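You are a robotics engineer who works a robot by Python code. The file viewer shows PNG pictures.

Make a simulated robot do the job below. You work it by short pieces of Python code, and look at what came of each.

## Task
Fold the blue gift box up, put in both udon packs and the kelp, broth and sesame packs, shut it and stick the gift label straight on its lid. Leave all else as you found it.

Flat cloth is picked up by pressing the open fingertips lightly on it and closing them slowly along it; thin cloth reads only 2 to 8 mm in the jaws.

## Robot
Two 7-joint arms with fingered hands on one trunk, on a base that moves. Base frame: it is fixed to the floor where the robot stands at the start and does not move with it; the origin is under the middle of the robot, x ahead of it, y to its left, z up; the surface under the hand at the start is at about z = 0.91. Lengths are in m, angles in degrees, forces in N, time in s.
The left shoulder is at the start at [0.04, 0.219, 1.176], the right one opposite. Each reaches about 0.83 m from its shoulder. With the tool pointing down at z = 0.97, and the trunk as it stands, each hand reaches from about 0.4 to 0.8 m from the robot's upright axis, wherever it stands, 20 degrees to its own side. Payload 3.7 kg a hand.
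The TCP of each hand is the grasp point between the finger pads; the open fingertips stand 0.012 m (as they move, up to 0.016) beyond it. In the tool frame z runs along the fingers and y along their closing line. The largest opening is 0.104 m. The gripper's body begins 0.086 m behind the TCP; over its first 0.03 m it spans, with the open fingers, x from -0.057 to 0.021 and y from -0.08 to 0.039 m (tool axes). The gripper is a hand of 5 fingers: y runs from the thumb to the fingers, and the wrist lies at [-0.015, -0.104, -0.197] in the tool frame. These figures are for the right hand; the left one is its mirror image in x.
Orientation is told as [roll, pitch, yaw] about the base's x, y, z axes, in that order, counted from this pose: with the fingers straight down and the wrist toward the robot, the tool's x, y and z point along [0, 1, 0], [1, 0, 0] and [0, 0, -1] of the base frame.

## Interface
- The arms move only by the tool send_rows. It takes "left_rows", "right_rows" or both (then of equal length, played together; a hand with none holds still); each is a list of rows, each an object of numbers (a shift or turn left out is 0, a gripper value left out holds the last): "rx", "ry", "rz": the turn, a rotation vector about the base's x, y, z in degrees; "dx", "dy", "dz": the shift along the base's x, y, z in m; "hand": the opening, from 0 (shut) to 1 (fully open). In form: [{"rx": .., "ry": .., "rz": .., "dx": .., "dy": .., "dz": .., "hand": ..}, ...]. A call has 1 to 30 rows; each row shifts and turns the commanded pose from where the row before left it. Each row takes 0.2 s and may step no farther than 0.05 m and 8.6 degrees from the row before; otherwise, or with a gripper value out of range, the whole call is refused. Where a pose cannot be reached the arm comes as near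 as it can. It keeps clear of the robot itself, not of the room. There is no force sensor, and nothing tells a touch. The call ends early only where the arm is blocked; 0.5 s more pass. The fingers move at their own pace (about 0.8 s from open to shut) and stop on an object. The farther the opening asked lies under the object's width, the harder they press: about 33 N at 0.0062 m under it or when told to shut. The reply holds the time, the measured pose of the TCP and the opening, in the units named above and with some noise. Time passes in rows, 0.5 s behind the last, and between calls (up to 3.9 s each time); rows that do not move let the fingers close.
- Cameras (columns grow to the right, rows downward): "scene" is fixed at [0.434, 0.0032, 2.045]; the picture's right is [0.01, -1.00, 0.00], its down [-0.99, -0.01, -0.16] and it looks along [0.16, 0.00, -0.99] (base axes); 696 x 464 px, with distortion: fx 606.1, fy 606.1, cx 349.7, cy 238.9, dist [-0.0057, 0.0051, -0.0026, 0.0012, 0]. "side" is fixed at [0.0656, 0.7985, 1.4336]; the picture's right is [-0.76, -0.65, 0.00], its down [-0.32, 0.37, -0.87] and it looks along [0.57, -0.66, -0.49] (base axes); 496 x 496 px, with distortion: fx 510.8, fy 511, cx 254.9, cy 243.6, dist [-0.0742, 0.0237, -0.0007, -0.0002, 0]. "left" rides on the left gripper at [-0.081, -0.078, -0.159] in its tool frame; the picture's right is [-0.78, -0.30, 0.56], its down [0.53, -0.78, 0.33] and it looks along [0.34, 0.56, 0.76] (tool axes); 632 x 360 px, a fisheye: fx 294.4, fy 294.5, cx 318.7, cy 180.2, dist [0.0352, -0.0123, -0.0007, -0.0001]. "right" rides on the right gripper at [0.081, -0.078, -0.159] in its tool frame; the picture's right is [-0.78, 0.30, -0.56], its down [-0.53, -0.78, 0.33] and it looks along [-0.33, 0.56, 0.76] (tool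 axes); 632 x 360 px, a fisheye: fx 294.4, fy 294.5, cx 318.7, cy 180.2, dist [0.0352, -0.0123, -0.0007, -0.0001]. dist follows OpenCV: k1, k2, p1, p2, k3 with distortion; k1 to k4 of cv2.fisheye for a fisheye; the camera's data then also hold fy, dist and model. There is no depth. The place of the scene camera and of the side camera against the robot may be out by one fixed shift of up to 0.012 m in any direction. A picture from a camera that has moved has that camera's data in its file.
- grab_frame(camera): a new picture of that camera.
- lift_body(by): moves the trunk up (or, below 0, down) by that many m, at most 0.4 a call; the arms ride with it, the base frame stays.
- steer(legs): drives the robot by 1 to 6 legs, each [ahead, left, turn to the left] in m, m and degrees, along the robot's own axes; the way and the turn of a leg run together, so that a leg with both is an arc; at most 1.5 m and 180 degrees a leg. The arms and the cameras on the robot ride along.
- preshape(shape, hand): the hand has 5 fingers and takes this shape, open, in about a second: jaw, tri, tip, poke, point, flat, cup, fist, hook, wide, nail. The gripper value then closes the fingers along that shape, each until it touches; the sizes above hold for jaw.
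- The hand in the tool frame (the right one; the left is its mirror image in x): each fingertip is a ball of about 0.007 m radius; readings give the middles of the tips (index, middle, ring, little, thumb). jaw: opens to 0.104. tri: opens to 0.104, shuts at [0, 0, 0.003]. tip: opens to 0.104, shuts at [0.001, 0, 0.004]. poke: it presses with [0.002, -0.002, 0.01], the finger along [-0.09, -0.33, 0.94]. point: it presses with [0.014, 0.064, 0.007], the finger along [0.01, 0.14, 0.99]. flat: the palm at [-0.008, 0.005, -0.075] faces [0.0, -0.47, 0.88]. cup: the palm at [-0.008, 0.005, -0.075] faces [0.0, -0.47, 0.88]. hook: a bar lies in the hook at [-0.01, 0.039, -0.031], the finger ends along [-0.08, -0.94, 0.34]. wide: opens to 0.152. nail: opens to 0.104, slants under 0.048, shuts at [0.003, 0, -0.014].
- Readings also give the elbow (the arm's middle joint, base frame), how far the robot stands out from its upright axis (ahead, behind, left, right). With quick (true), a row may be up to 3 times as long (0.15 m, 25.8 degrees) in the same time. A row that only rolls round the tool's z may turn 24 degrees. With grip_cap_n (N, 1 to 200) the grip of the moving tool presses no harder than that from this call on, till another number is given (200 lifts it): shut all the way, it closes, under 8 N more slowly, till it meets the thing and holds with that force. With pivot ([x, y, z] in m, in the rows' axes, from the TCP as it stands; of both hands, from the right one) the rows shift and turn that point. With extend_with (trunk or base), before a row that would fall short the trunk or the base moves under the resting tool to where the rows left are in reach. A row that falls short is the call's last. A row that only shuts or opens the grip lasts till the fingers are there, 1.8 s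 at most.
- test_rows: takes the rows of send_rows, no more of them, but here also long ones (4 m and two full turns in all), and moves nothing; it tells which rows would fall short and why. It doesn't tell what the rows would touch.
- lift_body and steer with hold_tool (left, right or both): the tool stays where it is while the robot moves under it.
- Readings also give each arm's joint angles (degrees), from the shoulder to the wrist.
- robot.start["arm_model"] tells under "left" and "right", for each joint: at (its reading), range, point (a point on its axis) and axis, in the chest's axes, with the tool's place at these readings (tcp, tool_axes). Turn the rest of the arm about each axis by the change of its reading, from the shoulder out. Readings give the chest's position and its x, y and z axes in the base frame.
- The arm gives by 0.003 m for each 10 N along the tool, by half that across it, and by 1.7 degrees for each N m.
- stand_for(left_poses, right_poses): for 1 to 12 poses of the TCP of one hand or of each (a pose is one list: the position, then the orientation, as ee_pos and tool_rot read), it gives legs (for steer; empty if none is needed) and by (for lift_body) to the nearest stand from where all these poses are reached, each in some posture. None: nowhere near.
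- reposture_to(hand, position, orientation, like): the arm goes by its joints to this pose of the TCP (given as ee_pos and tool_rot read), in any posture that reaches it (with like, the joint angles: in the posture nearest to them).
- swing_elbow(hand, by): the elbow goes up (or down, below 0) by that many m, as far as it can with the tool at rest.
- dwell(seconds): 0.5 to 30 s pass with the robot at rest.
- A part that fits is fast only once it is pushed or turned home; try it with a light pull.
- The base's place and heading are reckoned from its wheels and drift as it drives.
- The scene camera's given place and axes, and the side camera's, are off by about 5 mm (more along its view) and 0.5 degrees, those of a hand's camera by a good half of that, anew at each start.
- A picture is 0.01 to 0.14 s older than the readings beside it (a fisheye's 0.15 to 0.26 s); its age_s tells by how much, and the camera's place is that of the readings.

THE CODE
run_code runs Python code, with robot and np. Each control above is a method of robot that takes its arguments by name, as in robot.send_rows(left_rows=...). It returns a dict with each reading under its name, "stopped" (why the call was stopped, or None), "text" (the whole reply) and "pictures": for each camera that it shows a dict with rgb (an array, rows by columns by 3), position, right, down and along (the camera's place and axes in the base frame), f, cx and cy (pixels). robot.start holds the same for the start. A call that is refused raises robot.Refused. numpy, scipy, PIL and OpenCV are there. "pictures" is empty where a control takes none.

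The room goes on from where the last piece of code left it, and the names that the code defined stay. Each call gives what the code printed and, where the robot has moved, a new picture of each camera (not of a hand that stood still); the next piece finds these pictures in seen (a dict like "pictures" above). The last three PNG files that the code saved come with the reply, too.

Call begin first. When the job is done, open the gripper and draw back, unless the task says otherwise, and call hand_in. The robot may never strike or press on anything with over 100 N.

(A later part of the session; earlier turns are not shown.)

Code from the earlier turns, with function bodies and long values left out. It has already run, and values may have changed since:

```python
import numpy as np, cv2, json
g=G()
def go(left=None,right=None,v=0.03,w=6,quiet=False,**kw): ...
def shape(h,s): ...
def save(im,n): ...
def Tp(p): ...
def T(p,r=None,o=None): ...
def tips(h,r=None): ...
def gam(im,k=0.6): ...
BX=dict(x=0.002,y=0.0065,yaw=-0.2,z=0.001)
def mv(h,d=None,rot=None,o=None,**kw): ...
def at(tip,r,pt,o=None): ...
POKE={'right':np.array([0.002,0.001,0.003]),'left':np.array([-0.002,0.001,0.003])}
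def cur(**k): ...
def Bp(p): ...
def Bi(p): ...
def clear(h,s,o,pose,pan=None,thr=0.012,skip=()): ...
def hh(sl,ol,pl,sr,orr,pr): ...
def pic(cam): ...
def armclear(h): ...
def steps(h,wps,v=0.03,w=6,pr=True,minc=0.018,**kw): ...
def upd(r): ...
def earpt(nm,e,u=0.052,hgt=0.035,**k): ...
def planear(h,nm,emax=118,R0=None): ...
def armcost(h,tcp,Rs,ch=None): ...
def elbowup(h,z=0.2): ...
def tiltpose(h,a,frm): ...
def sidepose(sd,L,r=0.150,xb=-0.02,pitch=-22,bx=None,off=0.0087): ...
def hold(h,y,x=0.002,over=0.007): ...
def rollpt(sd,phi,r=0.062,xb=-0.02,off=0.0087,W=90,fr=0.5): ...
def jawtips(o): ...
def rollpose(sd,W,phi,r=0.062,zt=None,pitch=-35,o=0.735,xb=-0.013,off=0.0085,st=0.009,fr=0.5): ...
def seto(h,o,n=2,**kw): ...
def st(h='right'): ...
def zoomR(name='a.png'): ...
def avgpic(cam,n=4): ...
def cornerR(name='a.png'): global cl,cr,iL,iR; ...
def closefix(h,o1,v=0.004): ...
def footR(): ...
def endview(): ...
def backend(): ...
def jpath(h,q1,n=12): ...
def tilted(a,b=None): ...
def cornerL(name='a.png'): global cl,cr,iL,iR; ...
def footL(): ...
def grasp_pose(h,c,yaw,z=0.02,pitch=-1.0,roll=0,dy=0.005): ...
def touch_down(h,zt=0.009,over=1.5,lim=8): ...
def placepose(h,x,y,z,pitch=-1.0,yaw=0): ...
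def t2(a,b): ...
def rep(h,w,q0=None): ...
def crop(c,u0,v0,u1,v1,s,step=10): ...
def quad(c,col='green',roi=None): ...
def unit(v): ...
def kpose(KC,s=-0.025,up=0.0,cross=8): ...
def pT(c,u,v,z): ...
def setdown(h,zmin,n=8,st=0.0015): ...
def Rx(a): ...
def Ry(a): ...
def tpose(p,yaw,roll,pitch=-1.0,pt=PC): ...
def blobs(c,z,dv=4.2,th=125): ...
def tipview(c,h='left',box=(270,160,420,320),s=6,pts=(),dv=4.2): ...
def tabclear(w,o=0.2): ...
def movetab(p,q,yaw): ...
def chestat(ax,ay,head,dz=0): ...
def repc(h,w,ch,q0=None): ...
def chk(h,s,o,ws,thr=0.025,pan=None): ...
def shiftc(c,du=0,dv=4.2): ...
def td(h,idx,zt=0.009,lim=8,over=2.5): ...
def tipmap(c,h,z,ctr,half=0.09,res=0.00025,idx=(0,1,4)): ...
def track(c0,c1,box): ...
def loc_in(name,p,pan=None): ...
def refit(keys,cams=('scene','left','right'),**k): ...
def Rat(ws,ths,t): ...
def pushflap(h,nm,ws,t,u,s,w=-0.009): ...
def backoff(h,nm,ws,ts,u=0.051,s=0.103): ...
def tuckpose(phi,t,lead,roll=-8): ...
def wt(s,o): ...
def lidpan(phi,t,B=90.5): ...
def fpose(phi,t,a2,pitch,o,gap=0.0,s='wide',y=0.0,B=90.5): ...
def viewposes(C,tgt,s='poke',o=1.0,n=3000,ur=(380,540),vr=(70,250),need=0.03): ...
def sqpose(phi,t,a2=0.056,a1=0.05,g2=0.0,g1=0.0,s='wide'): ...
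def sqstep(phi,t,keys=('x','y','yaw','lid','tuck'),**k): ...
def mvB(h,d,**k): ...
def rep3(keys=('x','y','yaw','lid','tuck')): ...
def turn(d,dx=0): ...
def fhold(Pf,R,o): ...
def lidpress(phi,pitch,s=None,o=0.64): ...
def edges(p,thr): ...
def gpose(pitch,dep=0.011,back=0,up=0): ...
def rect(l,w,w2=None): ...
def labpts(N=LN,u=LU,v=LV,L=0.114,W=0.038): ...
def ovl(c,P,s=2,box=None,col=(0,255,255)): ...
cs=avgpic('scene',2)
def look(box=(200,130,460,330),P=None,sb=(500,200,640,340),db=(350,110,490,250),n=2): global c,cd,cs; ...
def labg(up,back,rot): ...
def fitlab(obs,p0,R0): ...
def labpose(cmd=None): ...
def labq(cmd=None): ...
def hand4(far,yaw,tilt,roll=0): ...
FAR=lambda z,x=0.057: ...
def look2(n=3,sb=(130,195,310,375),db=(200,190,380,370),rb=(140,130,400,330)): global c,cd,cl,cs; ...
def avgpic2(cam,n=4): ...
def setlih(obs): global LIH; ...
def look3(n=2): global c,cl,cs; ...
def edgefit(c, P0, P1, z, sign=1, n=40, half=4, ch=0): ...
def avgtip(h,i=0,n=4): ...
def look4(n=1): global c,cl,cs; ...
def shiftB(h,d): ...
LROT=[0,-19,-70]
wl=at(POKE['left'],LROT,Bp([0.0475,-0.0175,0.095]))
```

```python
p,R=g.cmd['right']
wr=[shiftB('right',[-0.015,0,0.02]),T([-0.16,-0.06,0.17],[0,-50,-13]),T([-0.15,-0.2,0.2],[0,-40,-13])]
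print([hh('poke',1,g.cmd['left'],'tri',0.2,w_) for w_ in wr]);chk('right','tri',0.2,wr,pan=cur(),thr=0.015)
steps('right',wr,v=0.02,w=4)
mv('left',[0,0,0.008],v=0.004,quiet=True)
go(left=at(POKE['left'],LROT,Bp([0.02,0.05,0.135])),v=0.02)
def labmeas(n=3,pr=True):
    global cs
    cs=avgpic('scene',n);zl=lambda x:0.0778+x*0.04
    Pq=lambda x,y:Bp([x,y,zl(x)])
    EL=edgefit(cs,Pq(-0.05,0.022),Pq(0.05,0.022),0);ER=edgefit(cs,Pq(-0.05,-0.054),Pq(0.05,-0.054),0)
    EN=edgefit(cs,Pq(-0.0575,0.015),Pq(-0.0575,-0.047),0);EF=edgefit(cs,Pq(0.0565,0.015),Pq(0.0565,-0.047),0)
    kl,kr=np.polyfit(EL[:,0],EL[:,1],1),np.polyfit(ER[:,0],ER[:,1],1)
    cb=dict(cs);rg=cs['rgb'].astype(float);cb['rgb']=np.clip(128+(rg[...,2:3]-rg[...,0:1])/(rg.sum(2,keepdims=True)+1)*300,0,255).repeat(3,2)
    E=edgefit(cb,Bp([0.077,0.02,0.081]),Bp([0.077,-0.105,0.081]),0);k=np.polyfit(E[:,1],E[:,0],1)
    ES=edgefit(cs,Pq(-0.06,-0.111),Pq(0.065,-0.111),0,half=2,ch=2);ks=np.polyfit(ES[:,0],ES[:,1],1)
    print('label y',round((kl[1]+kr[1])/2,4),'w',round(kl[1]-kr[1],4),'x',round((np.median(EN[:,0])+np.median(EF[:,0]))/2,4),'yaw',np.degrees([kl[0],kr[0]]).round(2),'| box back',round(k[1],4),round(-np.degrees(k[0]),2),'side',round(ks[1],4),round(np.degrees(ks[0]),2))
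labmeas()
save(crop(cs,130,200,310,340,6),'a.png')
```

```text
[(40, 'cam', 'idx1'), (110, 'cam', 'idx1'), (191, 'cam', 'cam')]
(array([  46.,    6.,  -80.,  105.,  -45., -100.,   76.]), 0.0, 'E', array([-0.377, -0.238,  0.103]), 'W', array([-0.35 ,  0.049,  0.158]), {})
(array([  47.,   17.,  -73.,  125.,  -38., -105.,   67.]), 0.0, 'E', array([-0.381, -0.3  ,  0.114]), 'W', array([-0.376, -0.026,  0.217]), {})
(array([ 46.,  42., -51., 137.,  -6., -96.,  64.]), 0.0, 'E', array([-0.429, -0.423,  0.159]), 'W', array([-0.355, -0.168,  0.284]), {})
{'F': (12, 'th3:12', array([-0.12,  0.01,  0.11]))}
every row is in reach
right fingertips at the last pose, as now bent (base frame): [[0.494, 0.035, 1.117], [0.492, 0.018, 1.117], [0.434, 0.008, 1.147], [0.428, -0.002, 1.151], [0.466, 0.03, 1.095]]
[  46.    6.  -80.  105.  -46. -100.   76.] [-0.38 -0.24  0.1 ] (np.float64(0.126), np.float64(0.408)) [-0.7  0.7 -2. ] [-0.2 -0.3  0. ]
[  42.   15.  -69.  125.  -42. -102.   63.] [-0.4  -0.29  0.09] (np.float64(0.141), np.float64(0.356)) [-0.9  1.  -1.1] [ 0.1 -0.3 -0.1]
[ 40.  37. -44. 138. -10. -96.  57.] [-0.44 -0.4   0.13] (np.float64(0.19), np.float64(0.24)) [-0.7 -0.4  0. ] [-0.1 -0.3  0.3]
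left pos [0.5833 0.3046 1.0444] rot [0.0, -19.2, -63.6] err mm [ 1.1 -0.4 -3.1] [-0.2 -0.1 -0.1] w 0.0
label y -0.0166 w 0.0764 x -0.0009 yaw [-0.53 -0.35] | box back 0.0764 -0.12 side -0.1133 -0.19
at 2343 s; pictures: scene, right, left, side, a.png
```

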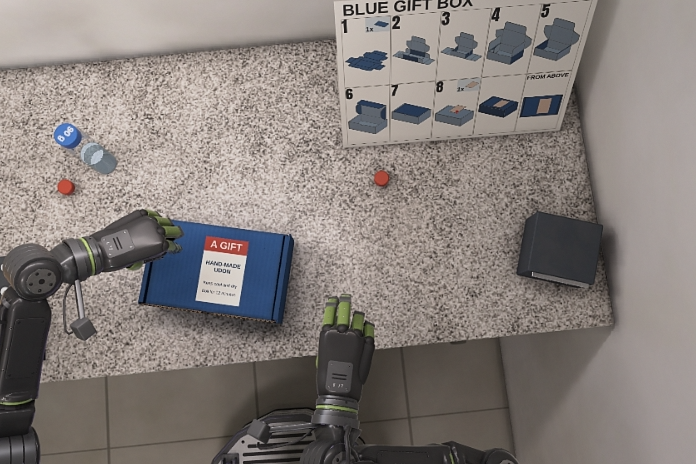

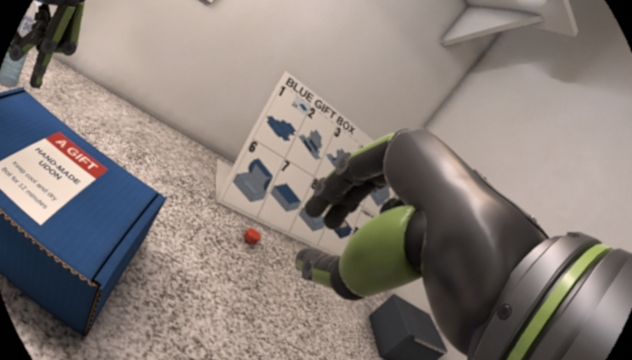

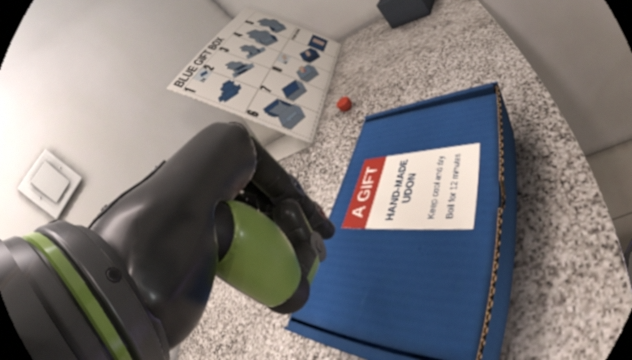

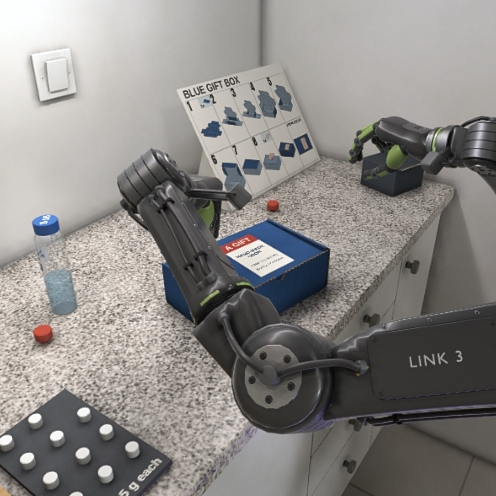

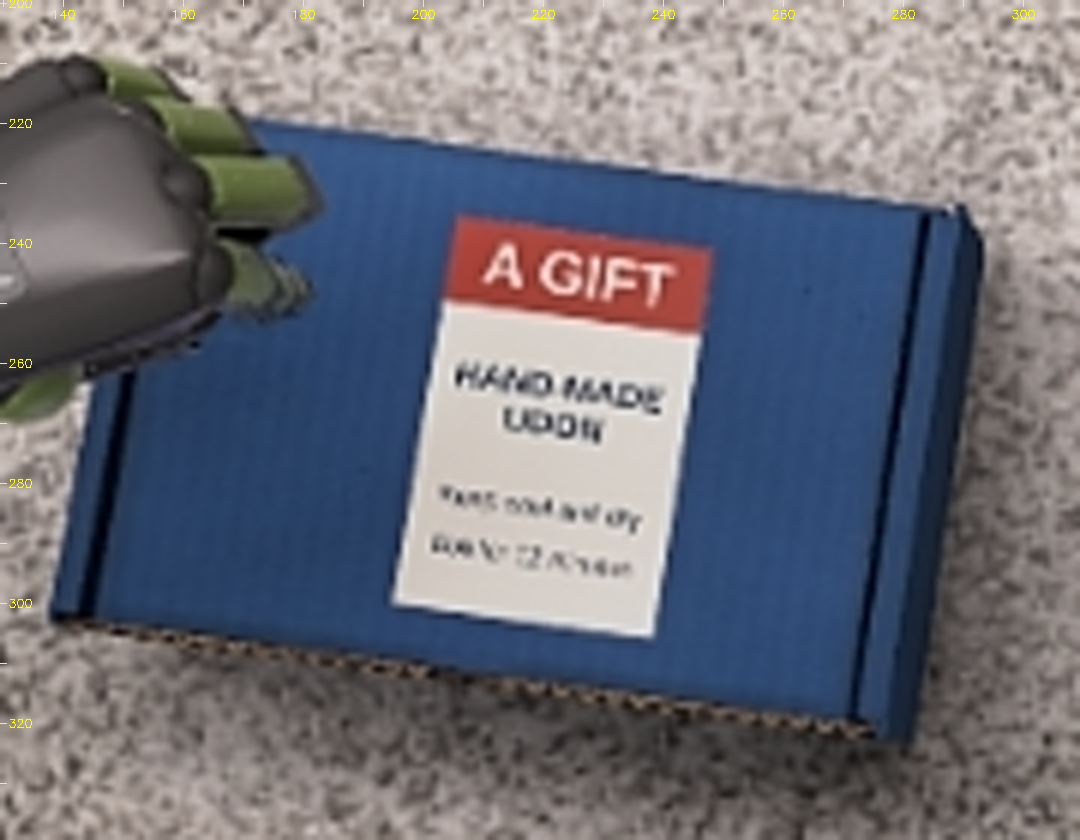

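```python
def press(x,y,over=0.0035,hold=1.2,pr=True):
    zc=0.0778+0.04*x+0.0073
    go(left=at(POKE['left'],LROT,Bp([x-0.001,y,zc+0.012])),v=0.02,quiet=True)
    go(left=at(POKE['left'],LROT,Bp([x-0.001,y,zc+0.002])),v=0.004,quiet=True)
    go(left=at(POKE['left'],LROT,Bp([x-0.001,y,zc-over])),v=0.0015,quiet=True)
    upd(robot.dwell(seconds=hold))
    if pr: print((x,y),avgtip('left',n=1))
def unpress(): mv('left',[0,0,0.005],v=0.002,quiet=True);mv('left',[0,0,0.01],v=0.005,quiet=True)
press(0.0,-0.0166,over=0.003)
c=pic('right');cd=pic('side')
save(np.hstack([gam(crop(c,0,100,200,340,3),.75),crop(cd,160,180,360,420,3)]),'a.png')
```

```text
(0.0, -0.0166) (array([ 0.0017, -0.0155,  0.0852]), array([3. , 0.2, 2.9]), array([-0.002 ,  0.0009,  0.0027]))
at 2348 s; pictures: scene, left, side, a.png
```

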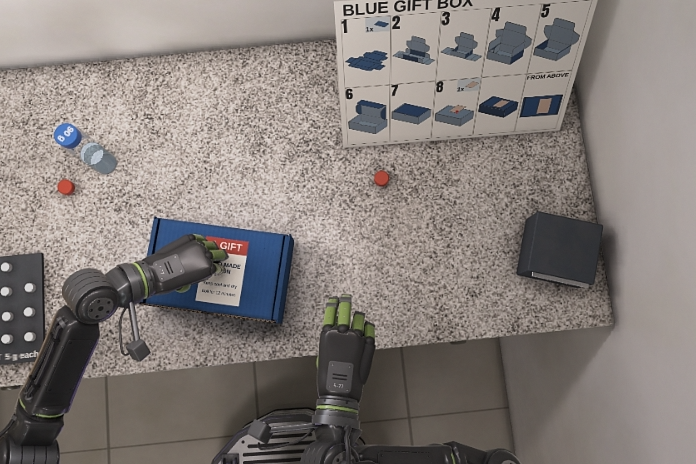

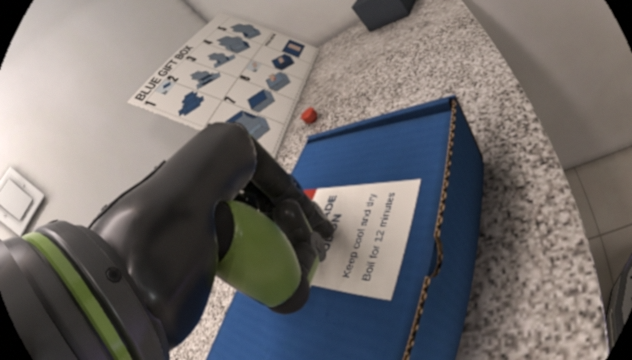

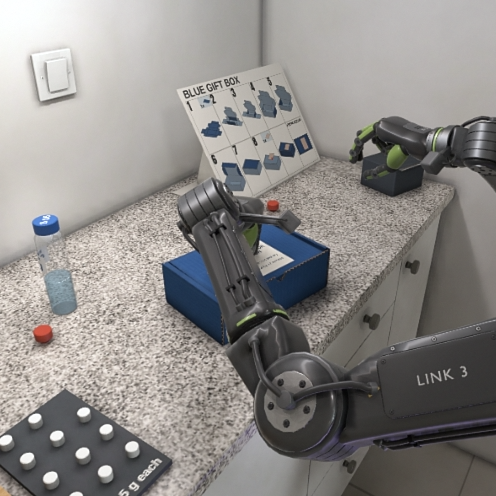

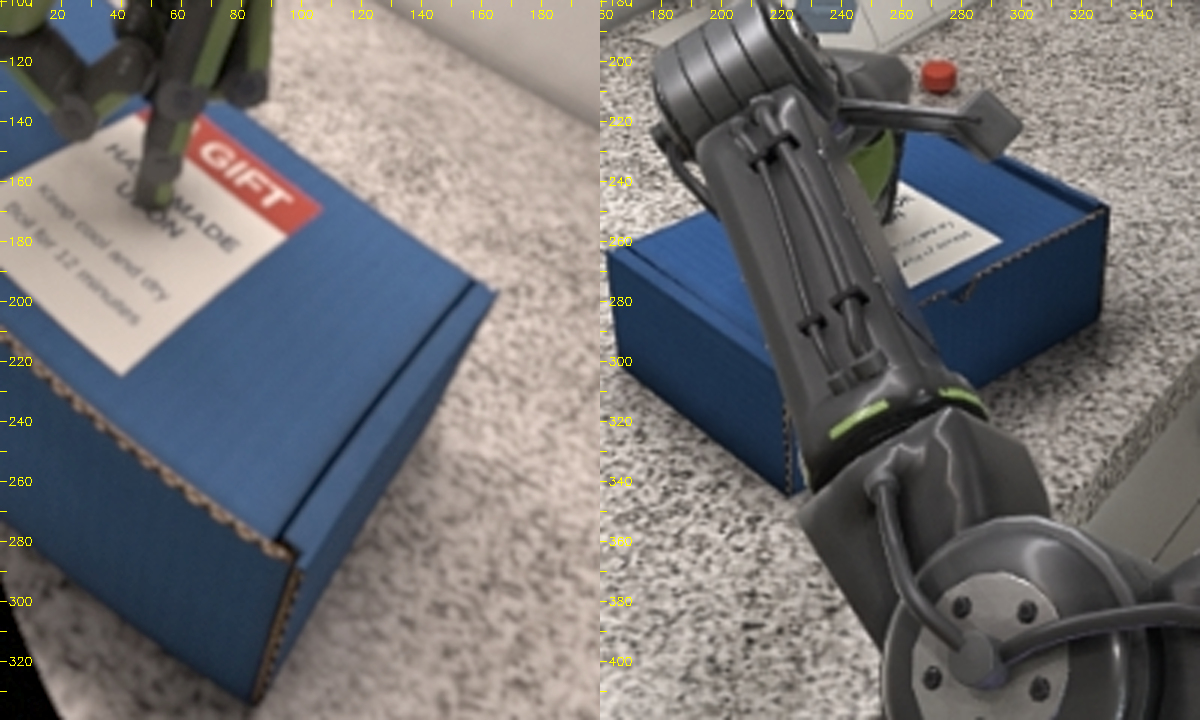

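```python
unpress()
for x,y in[(0.044,0.009),(0.044,-0.0166),(0.044,-0.042),(0.0,-0.042),(-0.045,-0.042),(-0.045,-0.0166),(-0.045,0.009),(0.0,0.009)]:
    press(x,y,over=0.0028,hold=0.8);unpress()
print(armclear('left'))
go(left=at(POKE['left'],LROT,Bp([0.0,0.07,0.14])),v=0.02)
labmeas()
save(crop(cs,130,200,310,340,6),'a.png')
```

```text
(0.044, 0.009) (array([0.0465, 0.0084, 0.0861]), array([ 2.6, -1.1,  2.2]), array([-0.0014,  0.0014,  0.0034]))
(0.044, -0.0166) (array([ 0.0457, -0.0166,  0.0876]), array([ 1.9, -0.3,  3.7]), array([-0.0014,  0.0014,  0.0034]))
(0.044, -0.042) (array([ 0.047 , -0.043 ,  0.0863]), array([ 2.9, -1.6,  2.5]), array([-0.0014,  0.0014,  0.0034]))
(0.0, -0.042) (array([-0.0004, -0.0426,  0.0853]), array([ 0.7, -0.4,  2.9]), array([-0.0024,  0.0012,  0.003 ]))
(-0.045, -0.042) (array([-0.0457, -0.0421,  0.0837]), array([0.5, 0.2, 3.1]), array([-0.0024,  0.0012,  0.003 ]))
(-0.045, -0.0166) (array([-0.0426, -0.0173,  0.0826]), array([ 3.5, -1.1,  2. ]), array([-0.0024,  0.0012,  0.003 ]))
(-0.045, 0.009) (array([-0.0444,  0.0078,  0.0834]), array([ 1.6, -1.2,  2.8]), array([-0.0024,  0.0012,  0.003 ]))
(0.0, 0.009) (array([0.0005, 0.0097, 0.0855]), array([1.9, 0.6, 3.1]), array([-0.0024,  0.0012,  0.003 ]))
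(np.float64(0.131), np.float64(0.842))
left pos [0.5672 0.3275 1.0535] rot [0.0, -19.0, -63.7] err mm [2.5 0.2 1. ] [ 0.  -0.  -0.2] w 0.0
label y -0.0165 w 0.0764 x -0.001 yaw [-0.48 -0.25] | box back 0.0765 -0.12 side -0.1133 -0.18
at 2395 s; pictures: scene, left, side, a.png
```

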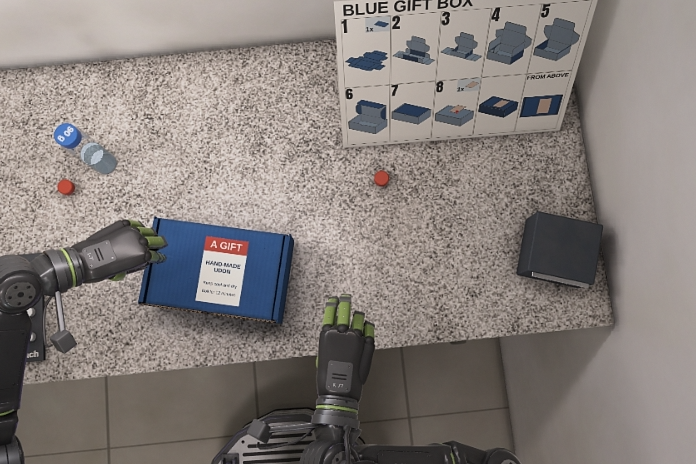

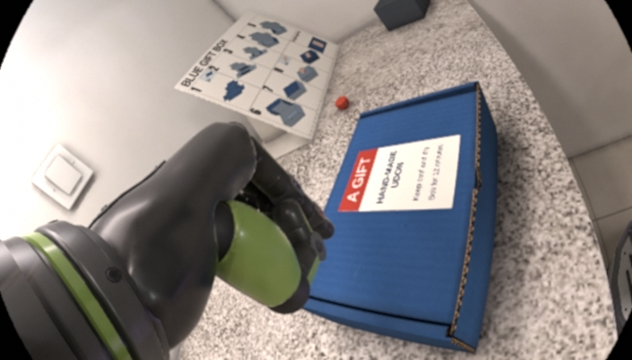

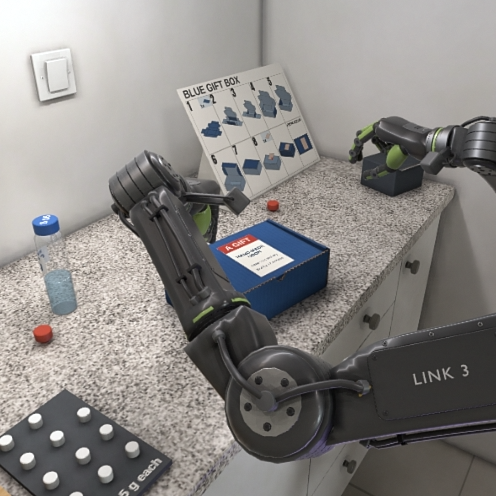

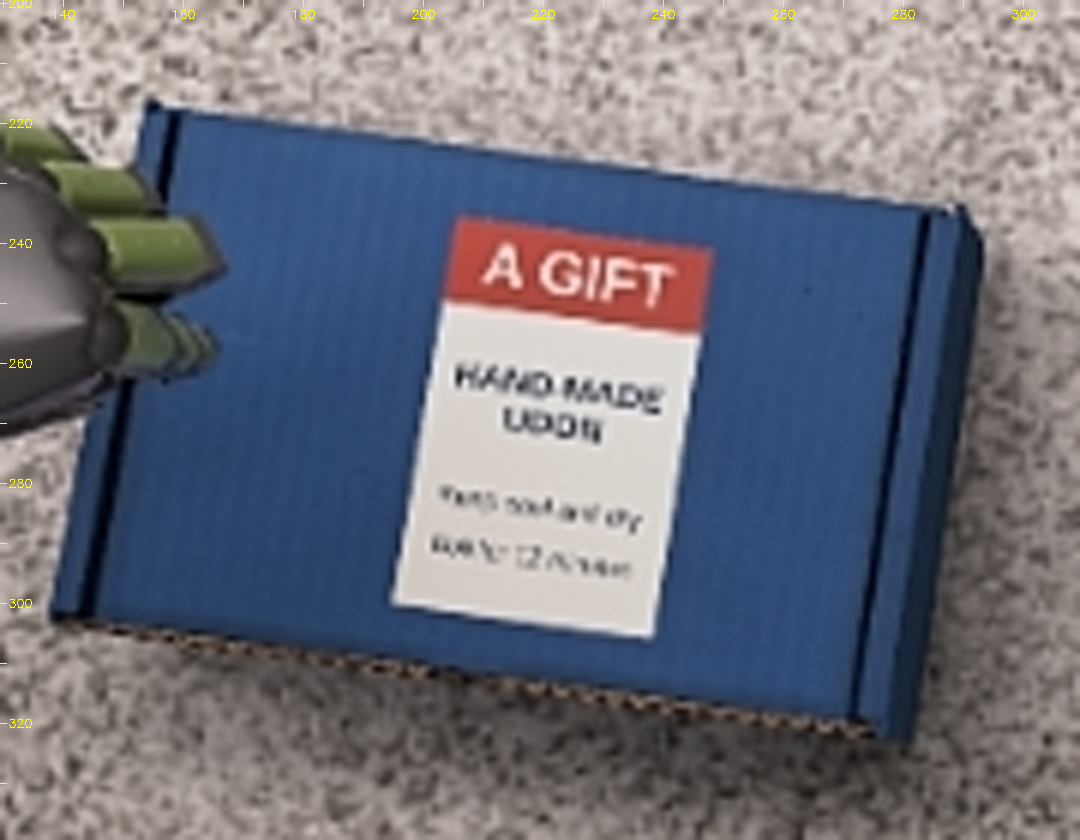

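```python
shape('right','poke')
for rot in([0,-40,45],[0,-45,60],[20,-30,20],[25,-20,0],[0,-50,40]):
    w_=at(POKE['right'],rot,Bp([0,-0.1285,0.06]))
    print(rot,clear('right','poke',1,w_,cur(),0.012),repc('right',w_,None),hh('poke',1,at(POKE['left'],LROT,Bp([0,-0.025,0.085])),'poke',1,w_))
```

```text
[0, -40, 45] {'FR': 'idx3:9', 'BR': 'idx3:1 idx2:11', 'R': 'idx3:-2 idx2:1', 'Rs': 'idx2:2 idx3:2', 'Ri': 'idx3:6 idx2:9', 'DR': 'idx3:11'} (array([ 61.,  51., -82.,  97.,  30.,  -1.,  40.]), 0.0, 'E', array([-0.426, -0.458,  0.216]), 'W', array([-0.213, -0.269,  0.146]), {}) (86, 'mid1', 'mid1')
[0, -45, 60] {'FR': 'idx3:9', 'BR': 'idx3:1 idx2:12', 'R': 'idx3:-2 idx2:3', 'Rs': 'idx2:4 idx3:4', 'Ri': 'idx3:6 idx2:11', 'DR': 'idx3:11'} (array([ 71.,  47., -98.,  83.,  18.,  27.,  55.]), 0.0002, 'E', array([-0.4  , -0.446,  0.243]), 'W', array([-0.171, -0.304,  0.127]), {}) (87, 'mid1', 'mid1')
[20, -30, 20] {'FR': 'idx3:9', 'BR': 'idx3:1 idx2:10', 'R': 'idx3:-2 idx2:1', 'Rs': 'idx2:3 idx3:3', 'Ri': 'idx3:6 idx2:9', 'DR': 'idx3:11'} (array([ 47.,  47., -61., 101.,  43., -23.,  39.]), 0.0001, 'E', array([-0.441, -0.443,  0.17 ]), 'W', array([-0.22 , -0.25 ,  0.165]), {}) (92, 'idx3', 'idx3')
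[25, -20, 0] {'FR': 'idx3:9', 'BR': 'idx3:1 idx2:10', 'R': 'idx3:-2 idx2:2 th3:12', 'Rs': 'idx2:3 idx3:3 th3:12', 'Ri': 'idx3:6 idx2:10', 'DR': 'idx3:11'} (array([ 37.,  36., -44., 107.,  25., -50.,  56.]), 0.0, 'E', array([-0.446, -0.401,  0.116]), 'W', array([-0.236, -0.208,  0.188]), {}) (92, 'idx3', 'idx3')
[0, -50, 40] {'FR': 'idx3:9', 'BR': 'idx3:1', 'R': 'idx3:-2 idx2:2', 'Rs': 'idx2:4 idx3:4', 'Ri': 'idx3:6 idx2:10', 'DR': 'idx3:11'} (array([ 36.,  45., -55.,  98.,  -8.,   0.,  62.]), 0.0, 'E', array([-0.47 , -0.438,  0.135]), 'W', array([-0.236, -0.264,  0.108]), {}) (92, 'idx3', 'idx3')
at 2397 s; pictures: scene, right, side
```

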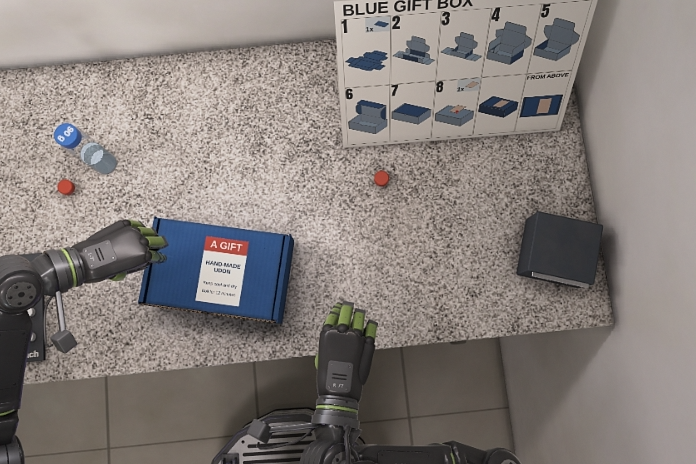

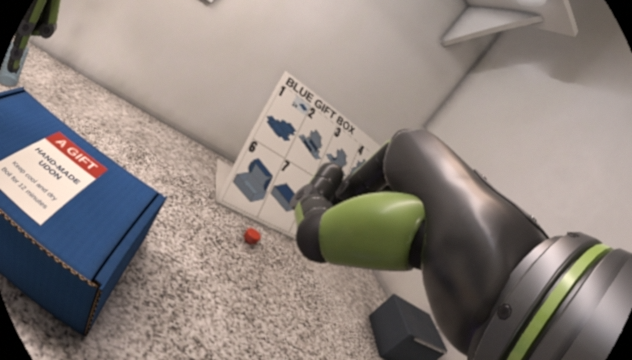

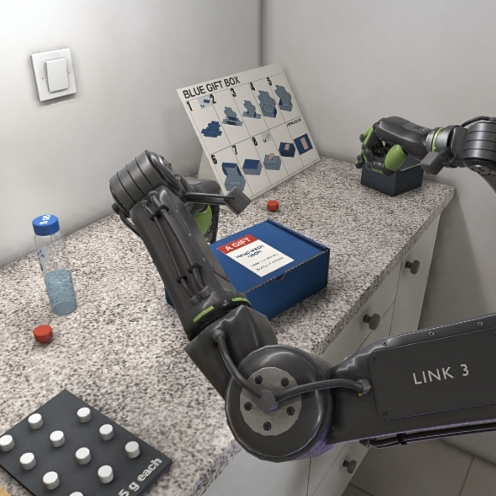

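```python
RROT=[20,-30,20]
wr=[at(POKE['right'],[10,-35,5],Bp([-0.02,-0.18,0.15])),at(POKE['right'],RROT,Bp([0,-0.15,0.10])),at(POKE['right'],RROT,Bp([0,-0.145,0.06])),at(POKE['right'],RROT,Bp([0,-0.1315,0.06]))]
chk('right','poke',1,wr,pan=cur(),thr=0.008)
LROT=[0,-19,-40]
wl=at(POKE['left'],LROT,Bp([0,-0.03,0.085]));print(hh('poke',1,wl,'poke',1,wr[-1]),repc('left',wl,None),clear('left','poke',1,wl,cur(),0.015))
assert hh('poke',1,wl,'poke',1,wr[-1])[0]>30
steps('right',wr[:3],v=0.02,w=5);go(right=wr[3],v=0.003)
go(left=at(POKE['left'],LROT,Bp([0.0,0.0,0.115])),v=0.02,quiet=True)
press(0.0,-0.010,over=0.0018,hold=0.5)
for i in range(4):
    go(left=shiftB('left',[0,-0.003,0]),v=0.0015,quiet=True);print(avgtip('left',n=1),np.array(g.last['right_fingertips'])[0])
unpress()
go(left=at(POKE['left'],LROT,Bp([0.0,0.07,0.14])),right=wr[2],v=0.02,quiet=True)
go(right=wr[1],v=0.02,quiet=True)
labmeas()
save(crop(cs,130,200,310,340,6),'a.png')
```

```text
(array([ 37.,  46., -41., 126.,  13., -59.,  56.]), 0.0, 'E', array([-0.466, -0.441,  0.143]), 'W', array([-0.301, -0.223,  0.249]), {})
(array([ 48.,  50., -56., 105.,  52., -27.,  33.]), 0.0, 'E', array([-0.45 , -0.459,  0.184]), 'W', array([-0.225, -0.271,  0.205]), {})
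(array([ 44.,  48., -57., 102.,  49., -23.,  32.]), 0.0, 'E', array([-0.453, -0.45 ,  0.166]), 'W', array([-0.224, -0.266,  0.165]), {})
(array([ 44.,  46., -56., 101.,  46., -24.,  33.]), 0.0, 'E', array([-0.447, -0.44 ,  0.159]), 'W', array([-0.22 , -0.253,  0.165]), {})
{'BR': (3, 'idx3:3', array([-0.08, -0.11,  0.06])), 'R': (1, 'idx3:1', array([-0.08, -0.11,  0.06])), 'Rs': (5, 'idx2:5', array([-0.08, -0.11,  0.06]))}
every row is in reach
right fingertips at the last pose, as now bent (base frame): [[0.543, 0.128, 0.97], [0.529, 0.092, 1.0], [0.534, 0.074, 1.001], [0.539, 0.059, 1.001], [0.523, 0.11, 1.006]]
(90, 'idx3', 'idx3') (array([ 50.,  22., -47.,  95.,  39., -59.,  14.]), 0.0001, 'E', array([-0.349,  0.315,  0.136]), 'W', array([-0.17 ,  0.106,  0.24 ]), {}) {'lid': 'idx3:0'}
[ 36.  45. -40. 126.  12. -59.  56.] [-0.47 -0.44  0.14] (np.float64(0.198), np.float64(0.206)) [ 0.8  0.8 -1.8] [-0.1 -0.2 -0.3]
[ 46.  50. -53. 106.  52. -28.  32.] [-0.45 -0.45  0.18] (np.float64(0.149), np.float64(0.188)) [0.3 1.3 0.4] [ 0.2 -0.3 -0. ]
[ 42.  48. -54. 102.  48. -24.  30.] [-0.46 -0.45  0.16] (np.float64(0.111), np.float64(0.197)) [-0.5  0.6  0.9] [ 0.2 -0.3 -0.1]
right pos [0.5397 0.1219 0.9705] rot [20.1, -30.3, 26.3] err mm [ 0.4  0.7 -0.8] [ 0.2 -0.2 -0.1] w 0.0
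(0.0, -0.01) (array([-0.0008, -0.0079,  0.0849]), array([2. , 1.1, 2.3]), array([-0.0022, -0.0007,  0.0031]))
(array([ 0.0013, -0.011 ,  0.0841]), array([3.2, 1.3, 1.4]), array([-0.0023,  0.0004,  0.0034])) [ 0.0033 -0.0007  0.0023]
(array([ 0.0019, -0.0153,  0.0851]), array([2.4, 0.3, 1.5]), array([-0.0018,  0.0017,  0.0029])) [0.0024 0.0005 0.0033]
(array([-0.0007, -0.0181,  0.0856]), array([1.4, 0.4, 2.9]), array([-0.0023, -0.0001,  0.0032])) [0.0024 0.0005 0.0033]
(array([-0.0016, -0.0206,  0.0857]), array([2.1, 0.9, 1.8]), array([-0.0031, -0.0009,  0.0017])) [0.0024 0.0005 0.0033]
label y -0.0124 w 0.0764 x -0.0005 yaw [-0.12  0.05] | box back 0.0769 0.26 side -0.1111 0.21
at 2417 s; pictures: scene, right, left, side, a.png
```

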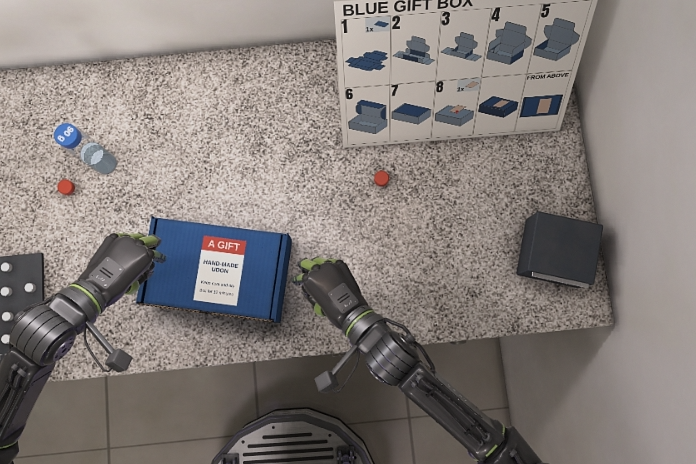

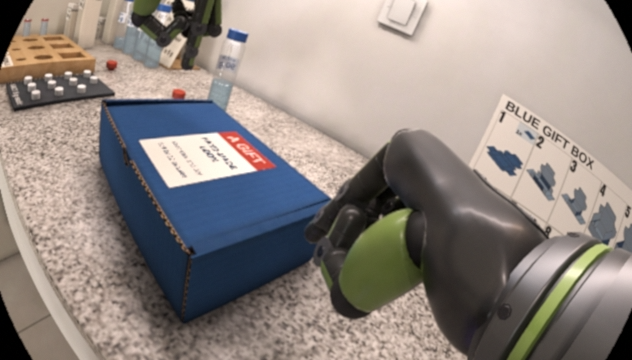

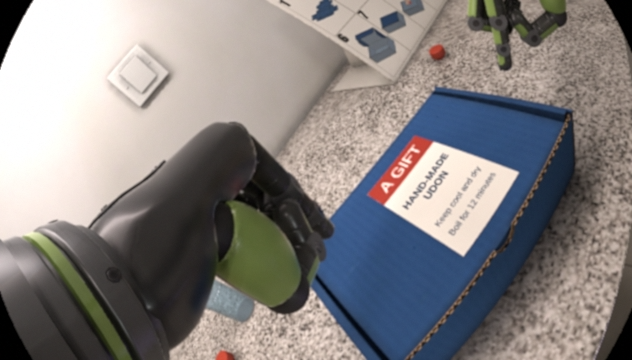

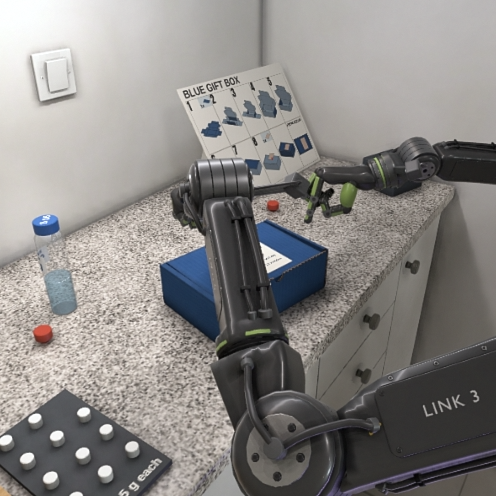

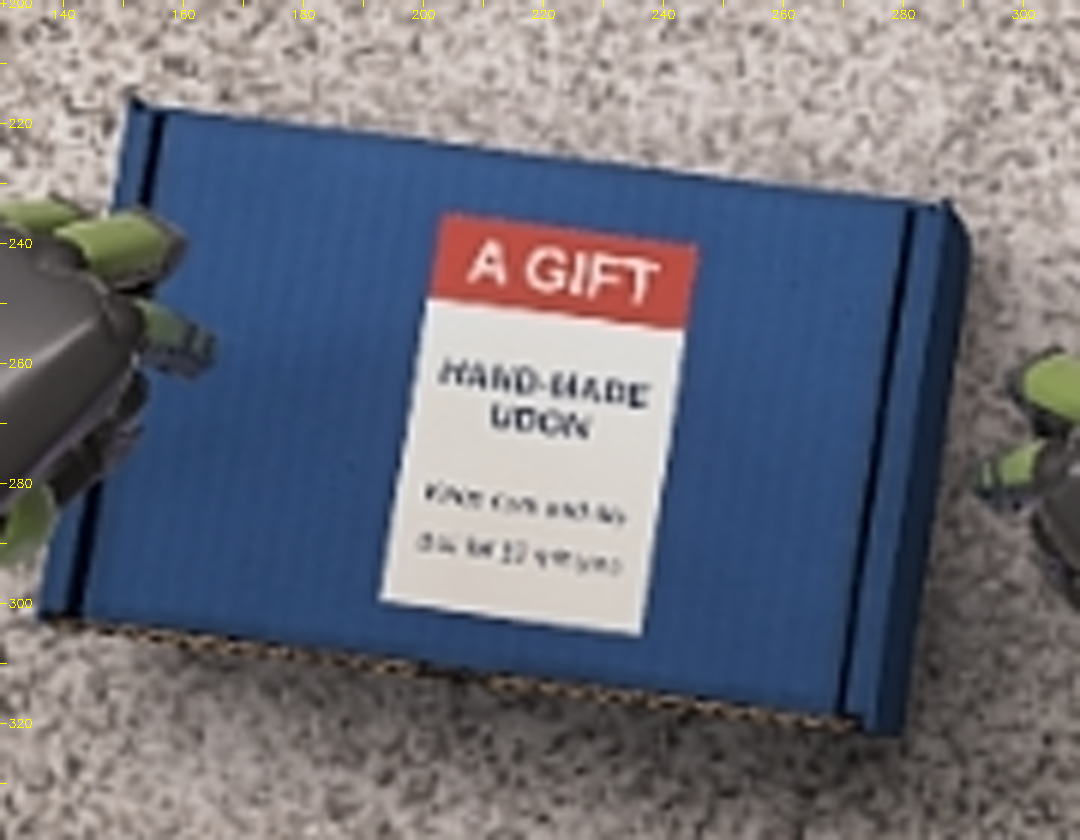

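```python
q_=Bp([0.0005,0.0041,0]);BX['x'],BX['y']=float(q_[0]),float(q_[1]);BX['yaw']+=0.37
steps('right',[at(POKE['right'],[10,-30,5],Bp([-0.02,-0.20,0.16]))],v=0.02,w=5)
LROT=[0,-19,-55]
for x,y in[(0.05,0.015),(0.022,0.006),(0.022,-0.0166),(0.05,-0.048),(0.022,-0.039),(-0.022,-0.039),(-0.051,-0.048),(-0.022,-0.0166),(-0.022,0.006),(-0.051,0.015)]:
    press(x,y,over=0.0028,hold=0.6);unpress()
wl=[at(POKE['left'],LROT,Bp([-0.05,0.04,0.15])),at(POKE['left'],[-10,-10,-30],[-0.12,0.22,0.22])]
chk('left','poke',1,wl,pan=cur(),thr=0.02)
steps('left',wl,v=0.025,w=5)
labmeas()
save(crop(cs,130,200,310,340,6),'a.png')
```

```text
[ 43.  50. -43. 126.  24. -61.  56.] [-0.46 -0.46  0.17] (np.float64(0.22), np.float64(0.185)) [0.1 1.7 0.7] [ 0.2 -0.1  0.3]
(0.05, 0.015) (array([0.0499, 0.0162, 0.0873]), array([ 1.2, -0. ,  3.3]), array([-0.0015,  0.0001,  0.003 ]))
(0.022, 0.006) (array([0.0213, 0.0063, 0.0859]), array([ 1.2, -0.4,  3.3]), array([-0.0023, -0.0001,  0.0032]))
(0.022, -0.0166) (array([ 0.0229, -0.0159,  0.0871]), array([ 2.2, -0.3,  4. ]), array([-0.0019,  0.0004,  0.0029]))
(0.05, -0.048) (array([ 0.0518, -0.0498,  0.0869]), array([ 1.5, -1.5,  2.9]), array([-0.0018,  0.002 ,  0.0037]))
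(0.022, -0.039) (array([ 0.0215, -0.0393,  0.0859]), array([ 0.7, -0.4,  2.9]), array([-0.0022,  0.0008,  0.0031]))
(-0.022, -0.039) (array([-0.0221, -0.0378,  0.0849]), array([1.4, 0.9, 3.7]), array([-0.0022,  0.0008,  0.0031]))
(-0.051, -0.048) (array([-0.0505, -0.0469,  0.0822]), array([2. , 0.3, 2.2]), array([-0.002 ,  0.0004,  0.0031]))
(-0.022, -0.0166) (array([-0.0208, -0.0163,  0.086 ]), array([ 1.6, -0.4,  4.3]), array([-0.0014,  0.0012,  0.0027]))
(-0.022, 0.006) (array([-0.022 ,  0.0082,  0.0845]), array([1.4, 0.9, 3.4]), array([-0.0014,  0.0002,  0.003 ]))
(-0.051, 0.015) (array([-0.0533,  0.0146,  0.0845]), array([0.5, 0.3, 4.4]), array([-0.0037,  0.0003,  0.0029]))
(array([ 53.,  36., -39.,  99.,  71., -63., -10.]), 0.0001, 'E', array([-0.364,  0.388,  0.174]), 'W', array([-0.167,  0.215,  0.305]), {})
(array([ 56.,  55., -28., 106.,  79., -78.,  11.]), 0.0, 'E', array([-0.414,  0.468,  0.226]), 'W', array([-0.213,  0.333,  0.393]), {})
{}
every row is in reach
left fingertips at the last pose, as now bent (base frame): [[0.462, 0.449, 1.132], [0.459, 0.472, 1.178], [0.461, 0.489, 1.182], [0.465, 0.502, 1.186], [0.453, 0.457, 1.175]]
[ 54.  36. -39. 100.  71. -64. -10.] [-0.36  0.39  0.17] (np.float64(0.163), np.float64(0.867)) [1.8 0.2 3.2] [ 0.1 -0.2  0.1]
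[ 56.  55. -28. 106.  80. -77.  11.] [-0.41  0.47  0.23] (np.float64(0.237), np.float64(0.868)) [1.3 2.2 2.5] [-0.1 -0.2  0. ]
label y -0.0165 w 0.0765 x -0.001 yaw [-0.6  -0.29] | box back 0.0765 -0.26 side -0.1133 -0.29
at 2477 s; pictures: scene, right, left, side, a.png
```

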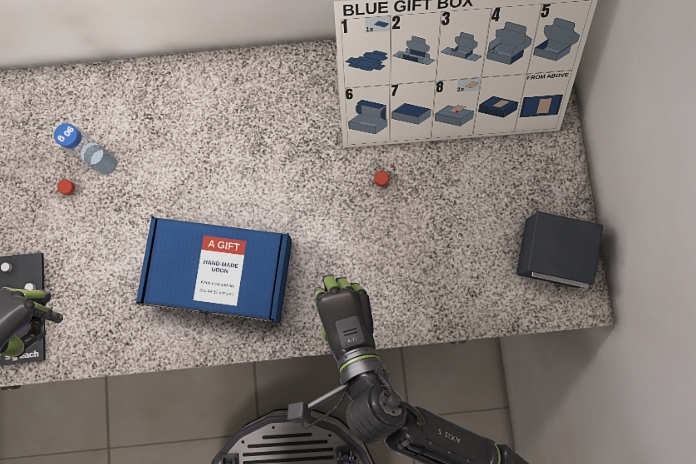

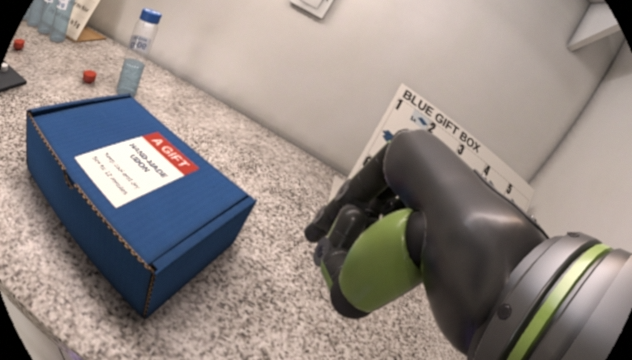

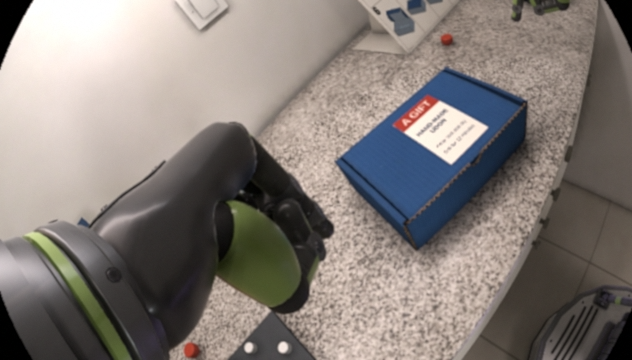

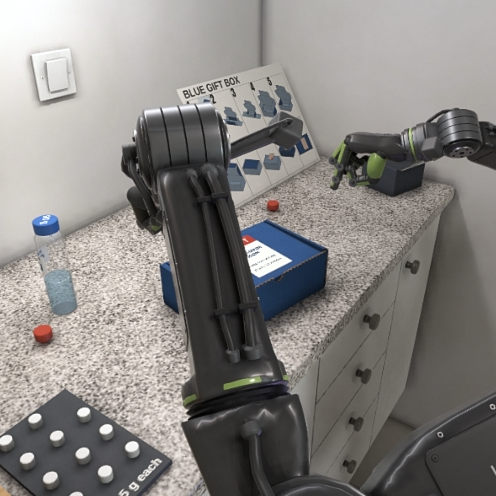

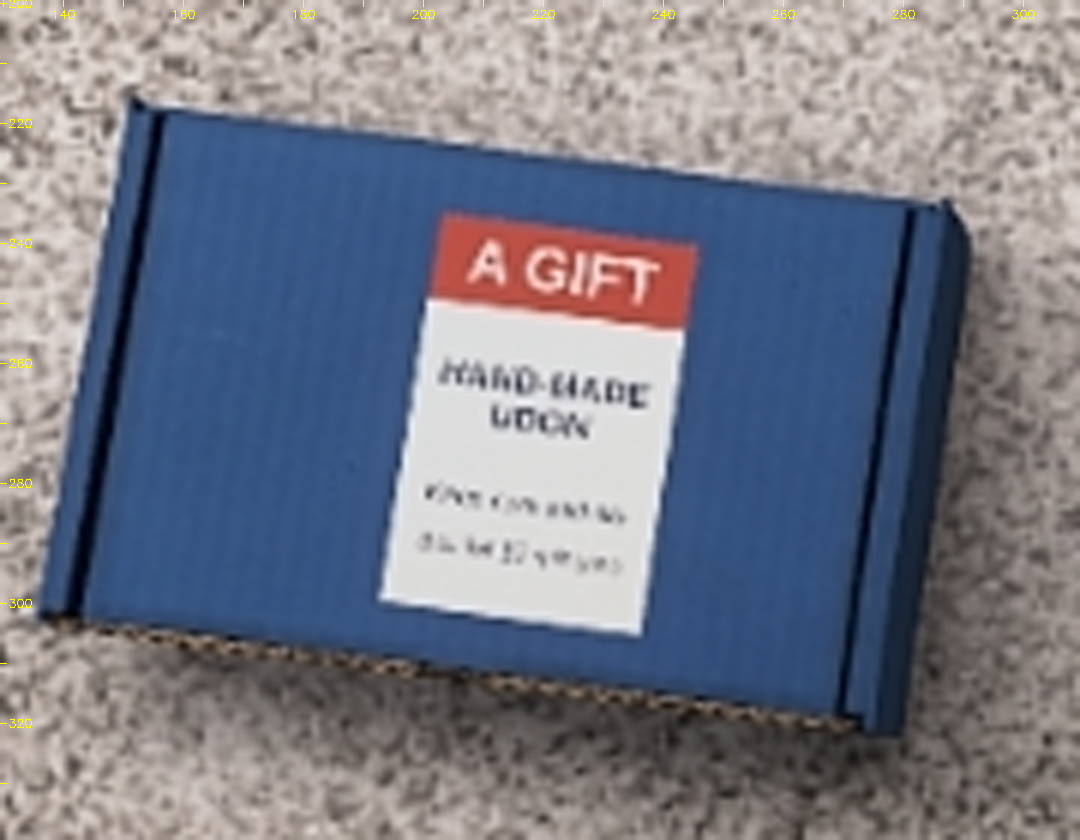

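```python
wr=[T([-0.14,-0.30,0.24],[0,-10,-10])]
chk('right','jaw',1,wr,pan=cur(),thr=0.02)
steps('right',wr,v=0.025,w=5)
wl=[T([-0.15,0.28,0.26],[-10,-5,-10])]
chk('left','jaw',1,wl,pan=cur(),thr=0.02)
steps('left',wl,v=0.025,w=5)
shape('right','jaw');shape('left','jaw')
seto('right',1.0,2,grip_cap_n=200);seto('left',1.0,2)
upd(robot.dwell(seconds=15))
print(g.last['left_gripper_width'],g.last['right_gripper_width'],tips('left')[:,2].min(),tips('right')[:,2].min())
labmeas()
cd=avgpic('side',3);s0=robot.start['pictures']
save(np.hstack([s0['scene']['rgb'],cs['rgb']]),'a.png')
save(np.hstack([s0['side']['rgb'],cd['rgb']]),'b.png')
cl=avgpic('left',2);c=avgpic('right',2)
save(np.vstack([gam(cv2.resize(x['rgb'],None,fx=1.8,fy=1.8,interpolation=cv2.INTER_CUBIC),.75) for x in(cl,c)]),'c.png')
```

```text
(array([ 66.,  56., -39., 117.,  50., -96.,  49.]), 0.0, 'E', array([-0.44 , -0.477,  0.257]), 'W', array([-0.278, -0.291,  0.416]), {})
{}
every row is in reach
right fingertips at the last pose, as now bent (base frame): [[0.499, -0.066, 1.147], [0.486, -0.077, 1.195], [0.48, -0.093, 1.202], [0.476, -0.105, 1.209], [0.488, -0.062, 1.189
[ 65.  55. -38. 118.  50. -97.  49.] [-0.44 -0.48  0.25] (np.float64(0.27), np.float64(0.169)) [-1.5  2.3 -0.8] [ 0.1 -0.2  0.1]
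(array([ 60.,  63., -27., 112.,  76., -88.,  32.]), 0.0, 'E', array([-0.44 ,  0.495,  0.26 ]), 'W', array([-0.26 ,  0.349,  0.442]), {})
{}
every row is in reach
left fingertips at the last pose, as now bent (base frame): [[0.427, 0.503, 1.169], [0.42, 0.523, 1.216], [0.416, 0.54, 1.221], [0.416, 0.553, 1.225], [0.419, 0.507, 1.213]]
[ 60.  63. -27. 112.  76. -88.  32.] [-0.44  0.49  0.26] (np.float64(0.277), np.float64(0.867)) [ 2.1 -0.4  1.2] [-0.1 -0.3  0. ]
0.0994 0.1022 0.2530551562329989 0.22719203733957383
label y -0.0165 w 0.0765 x -0.001 yaw [-0.6  -0.27] | box back 0.0765 -0.24 side -0.1133 -0.29
at 2499 s; pictures: scene, right, left, side, a.png, b.png, c.png
```

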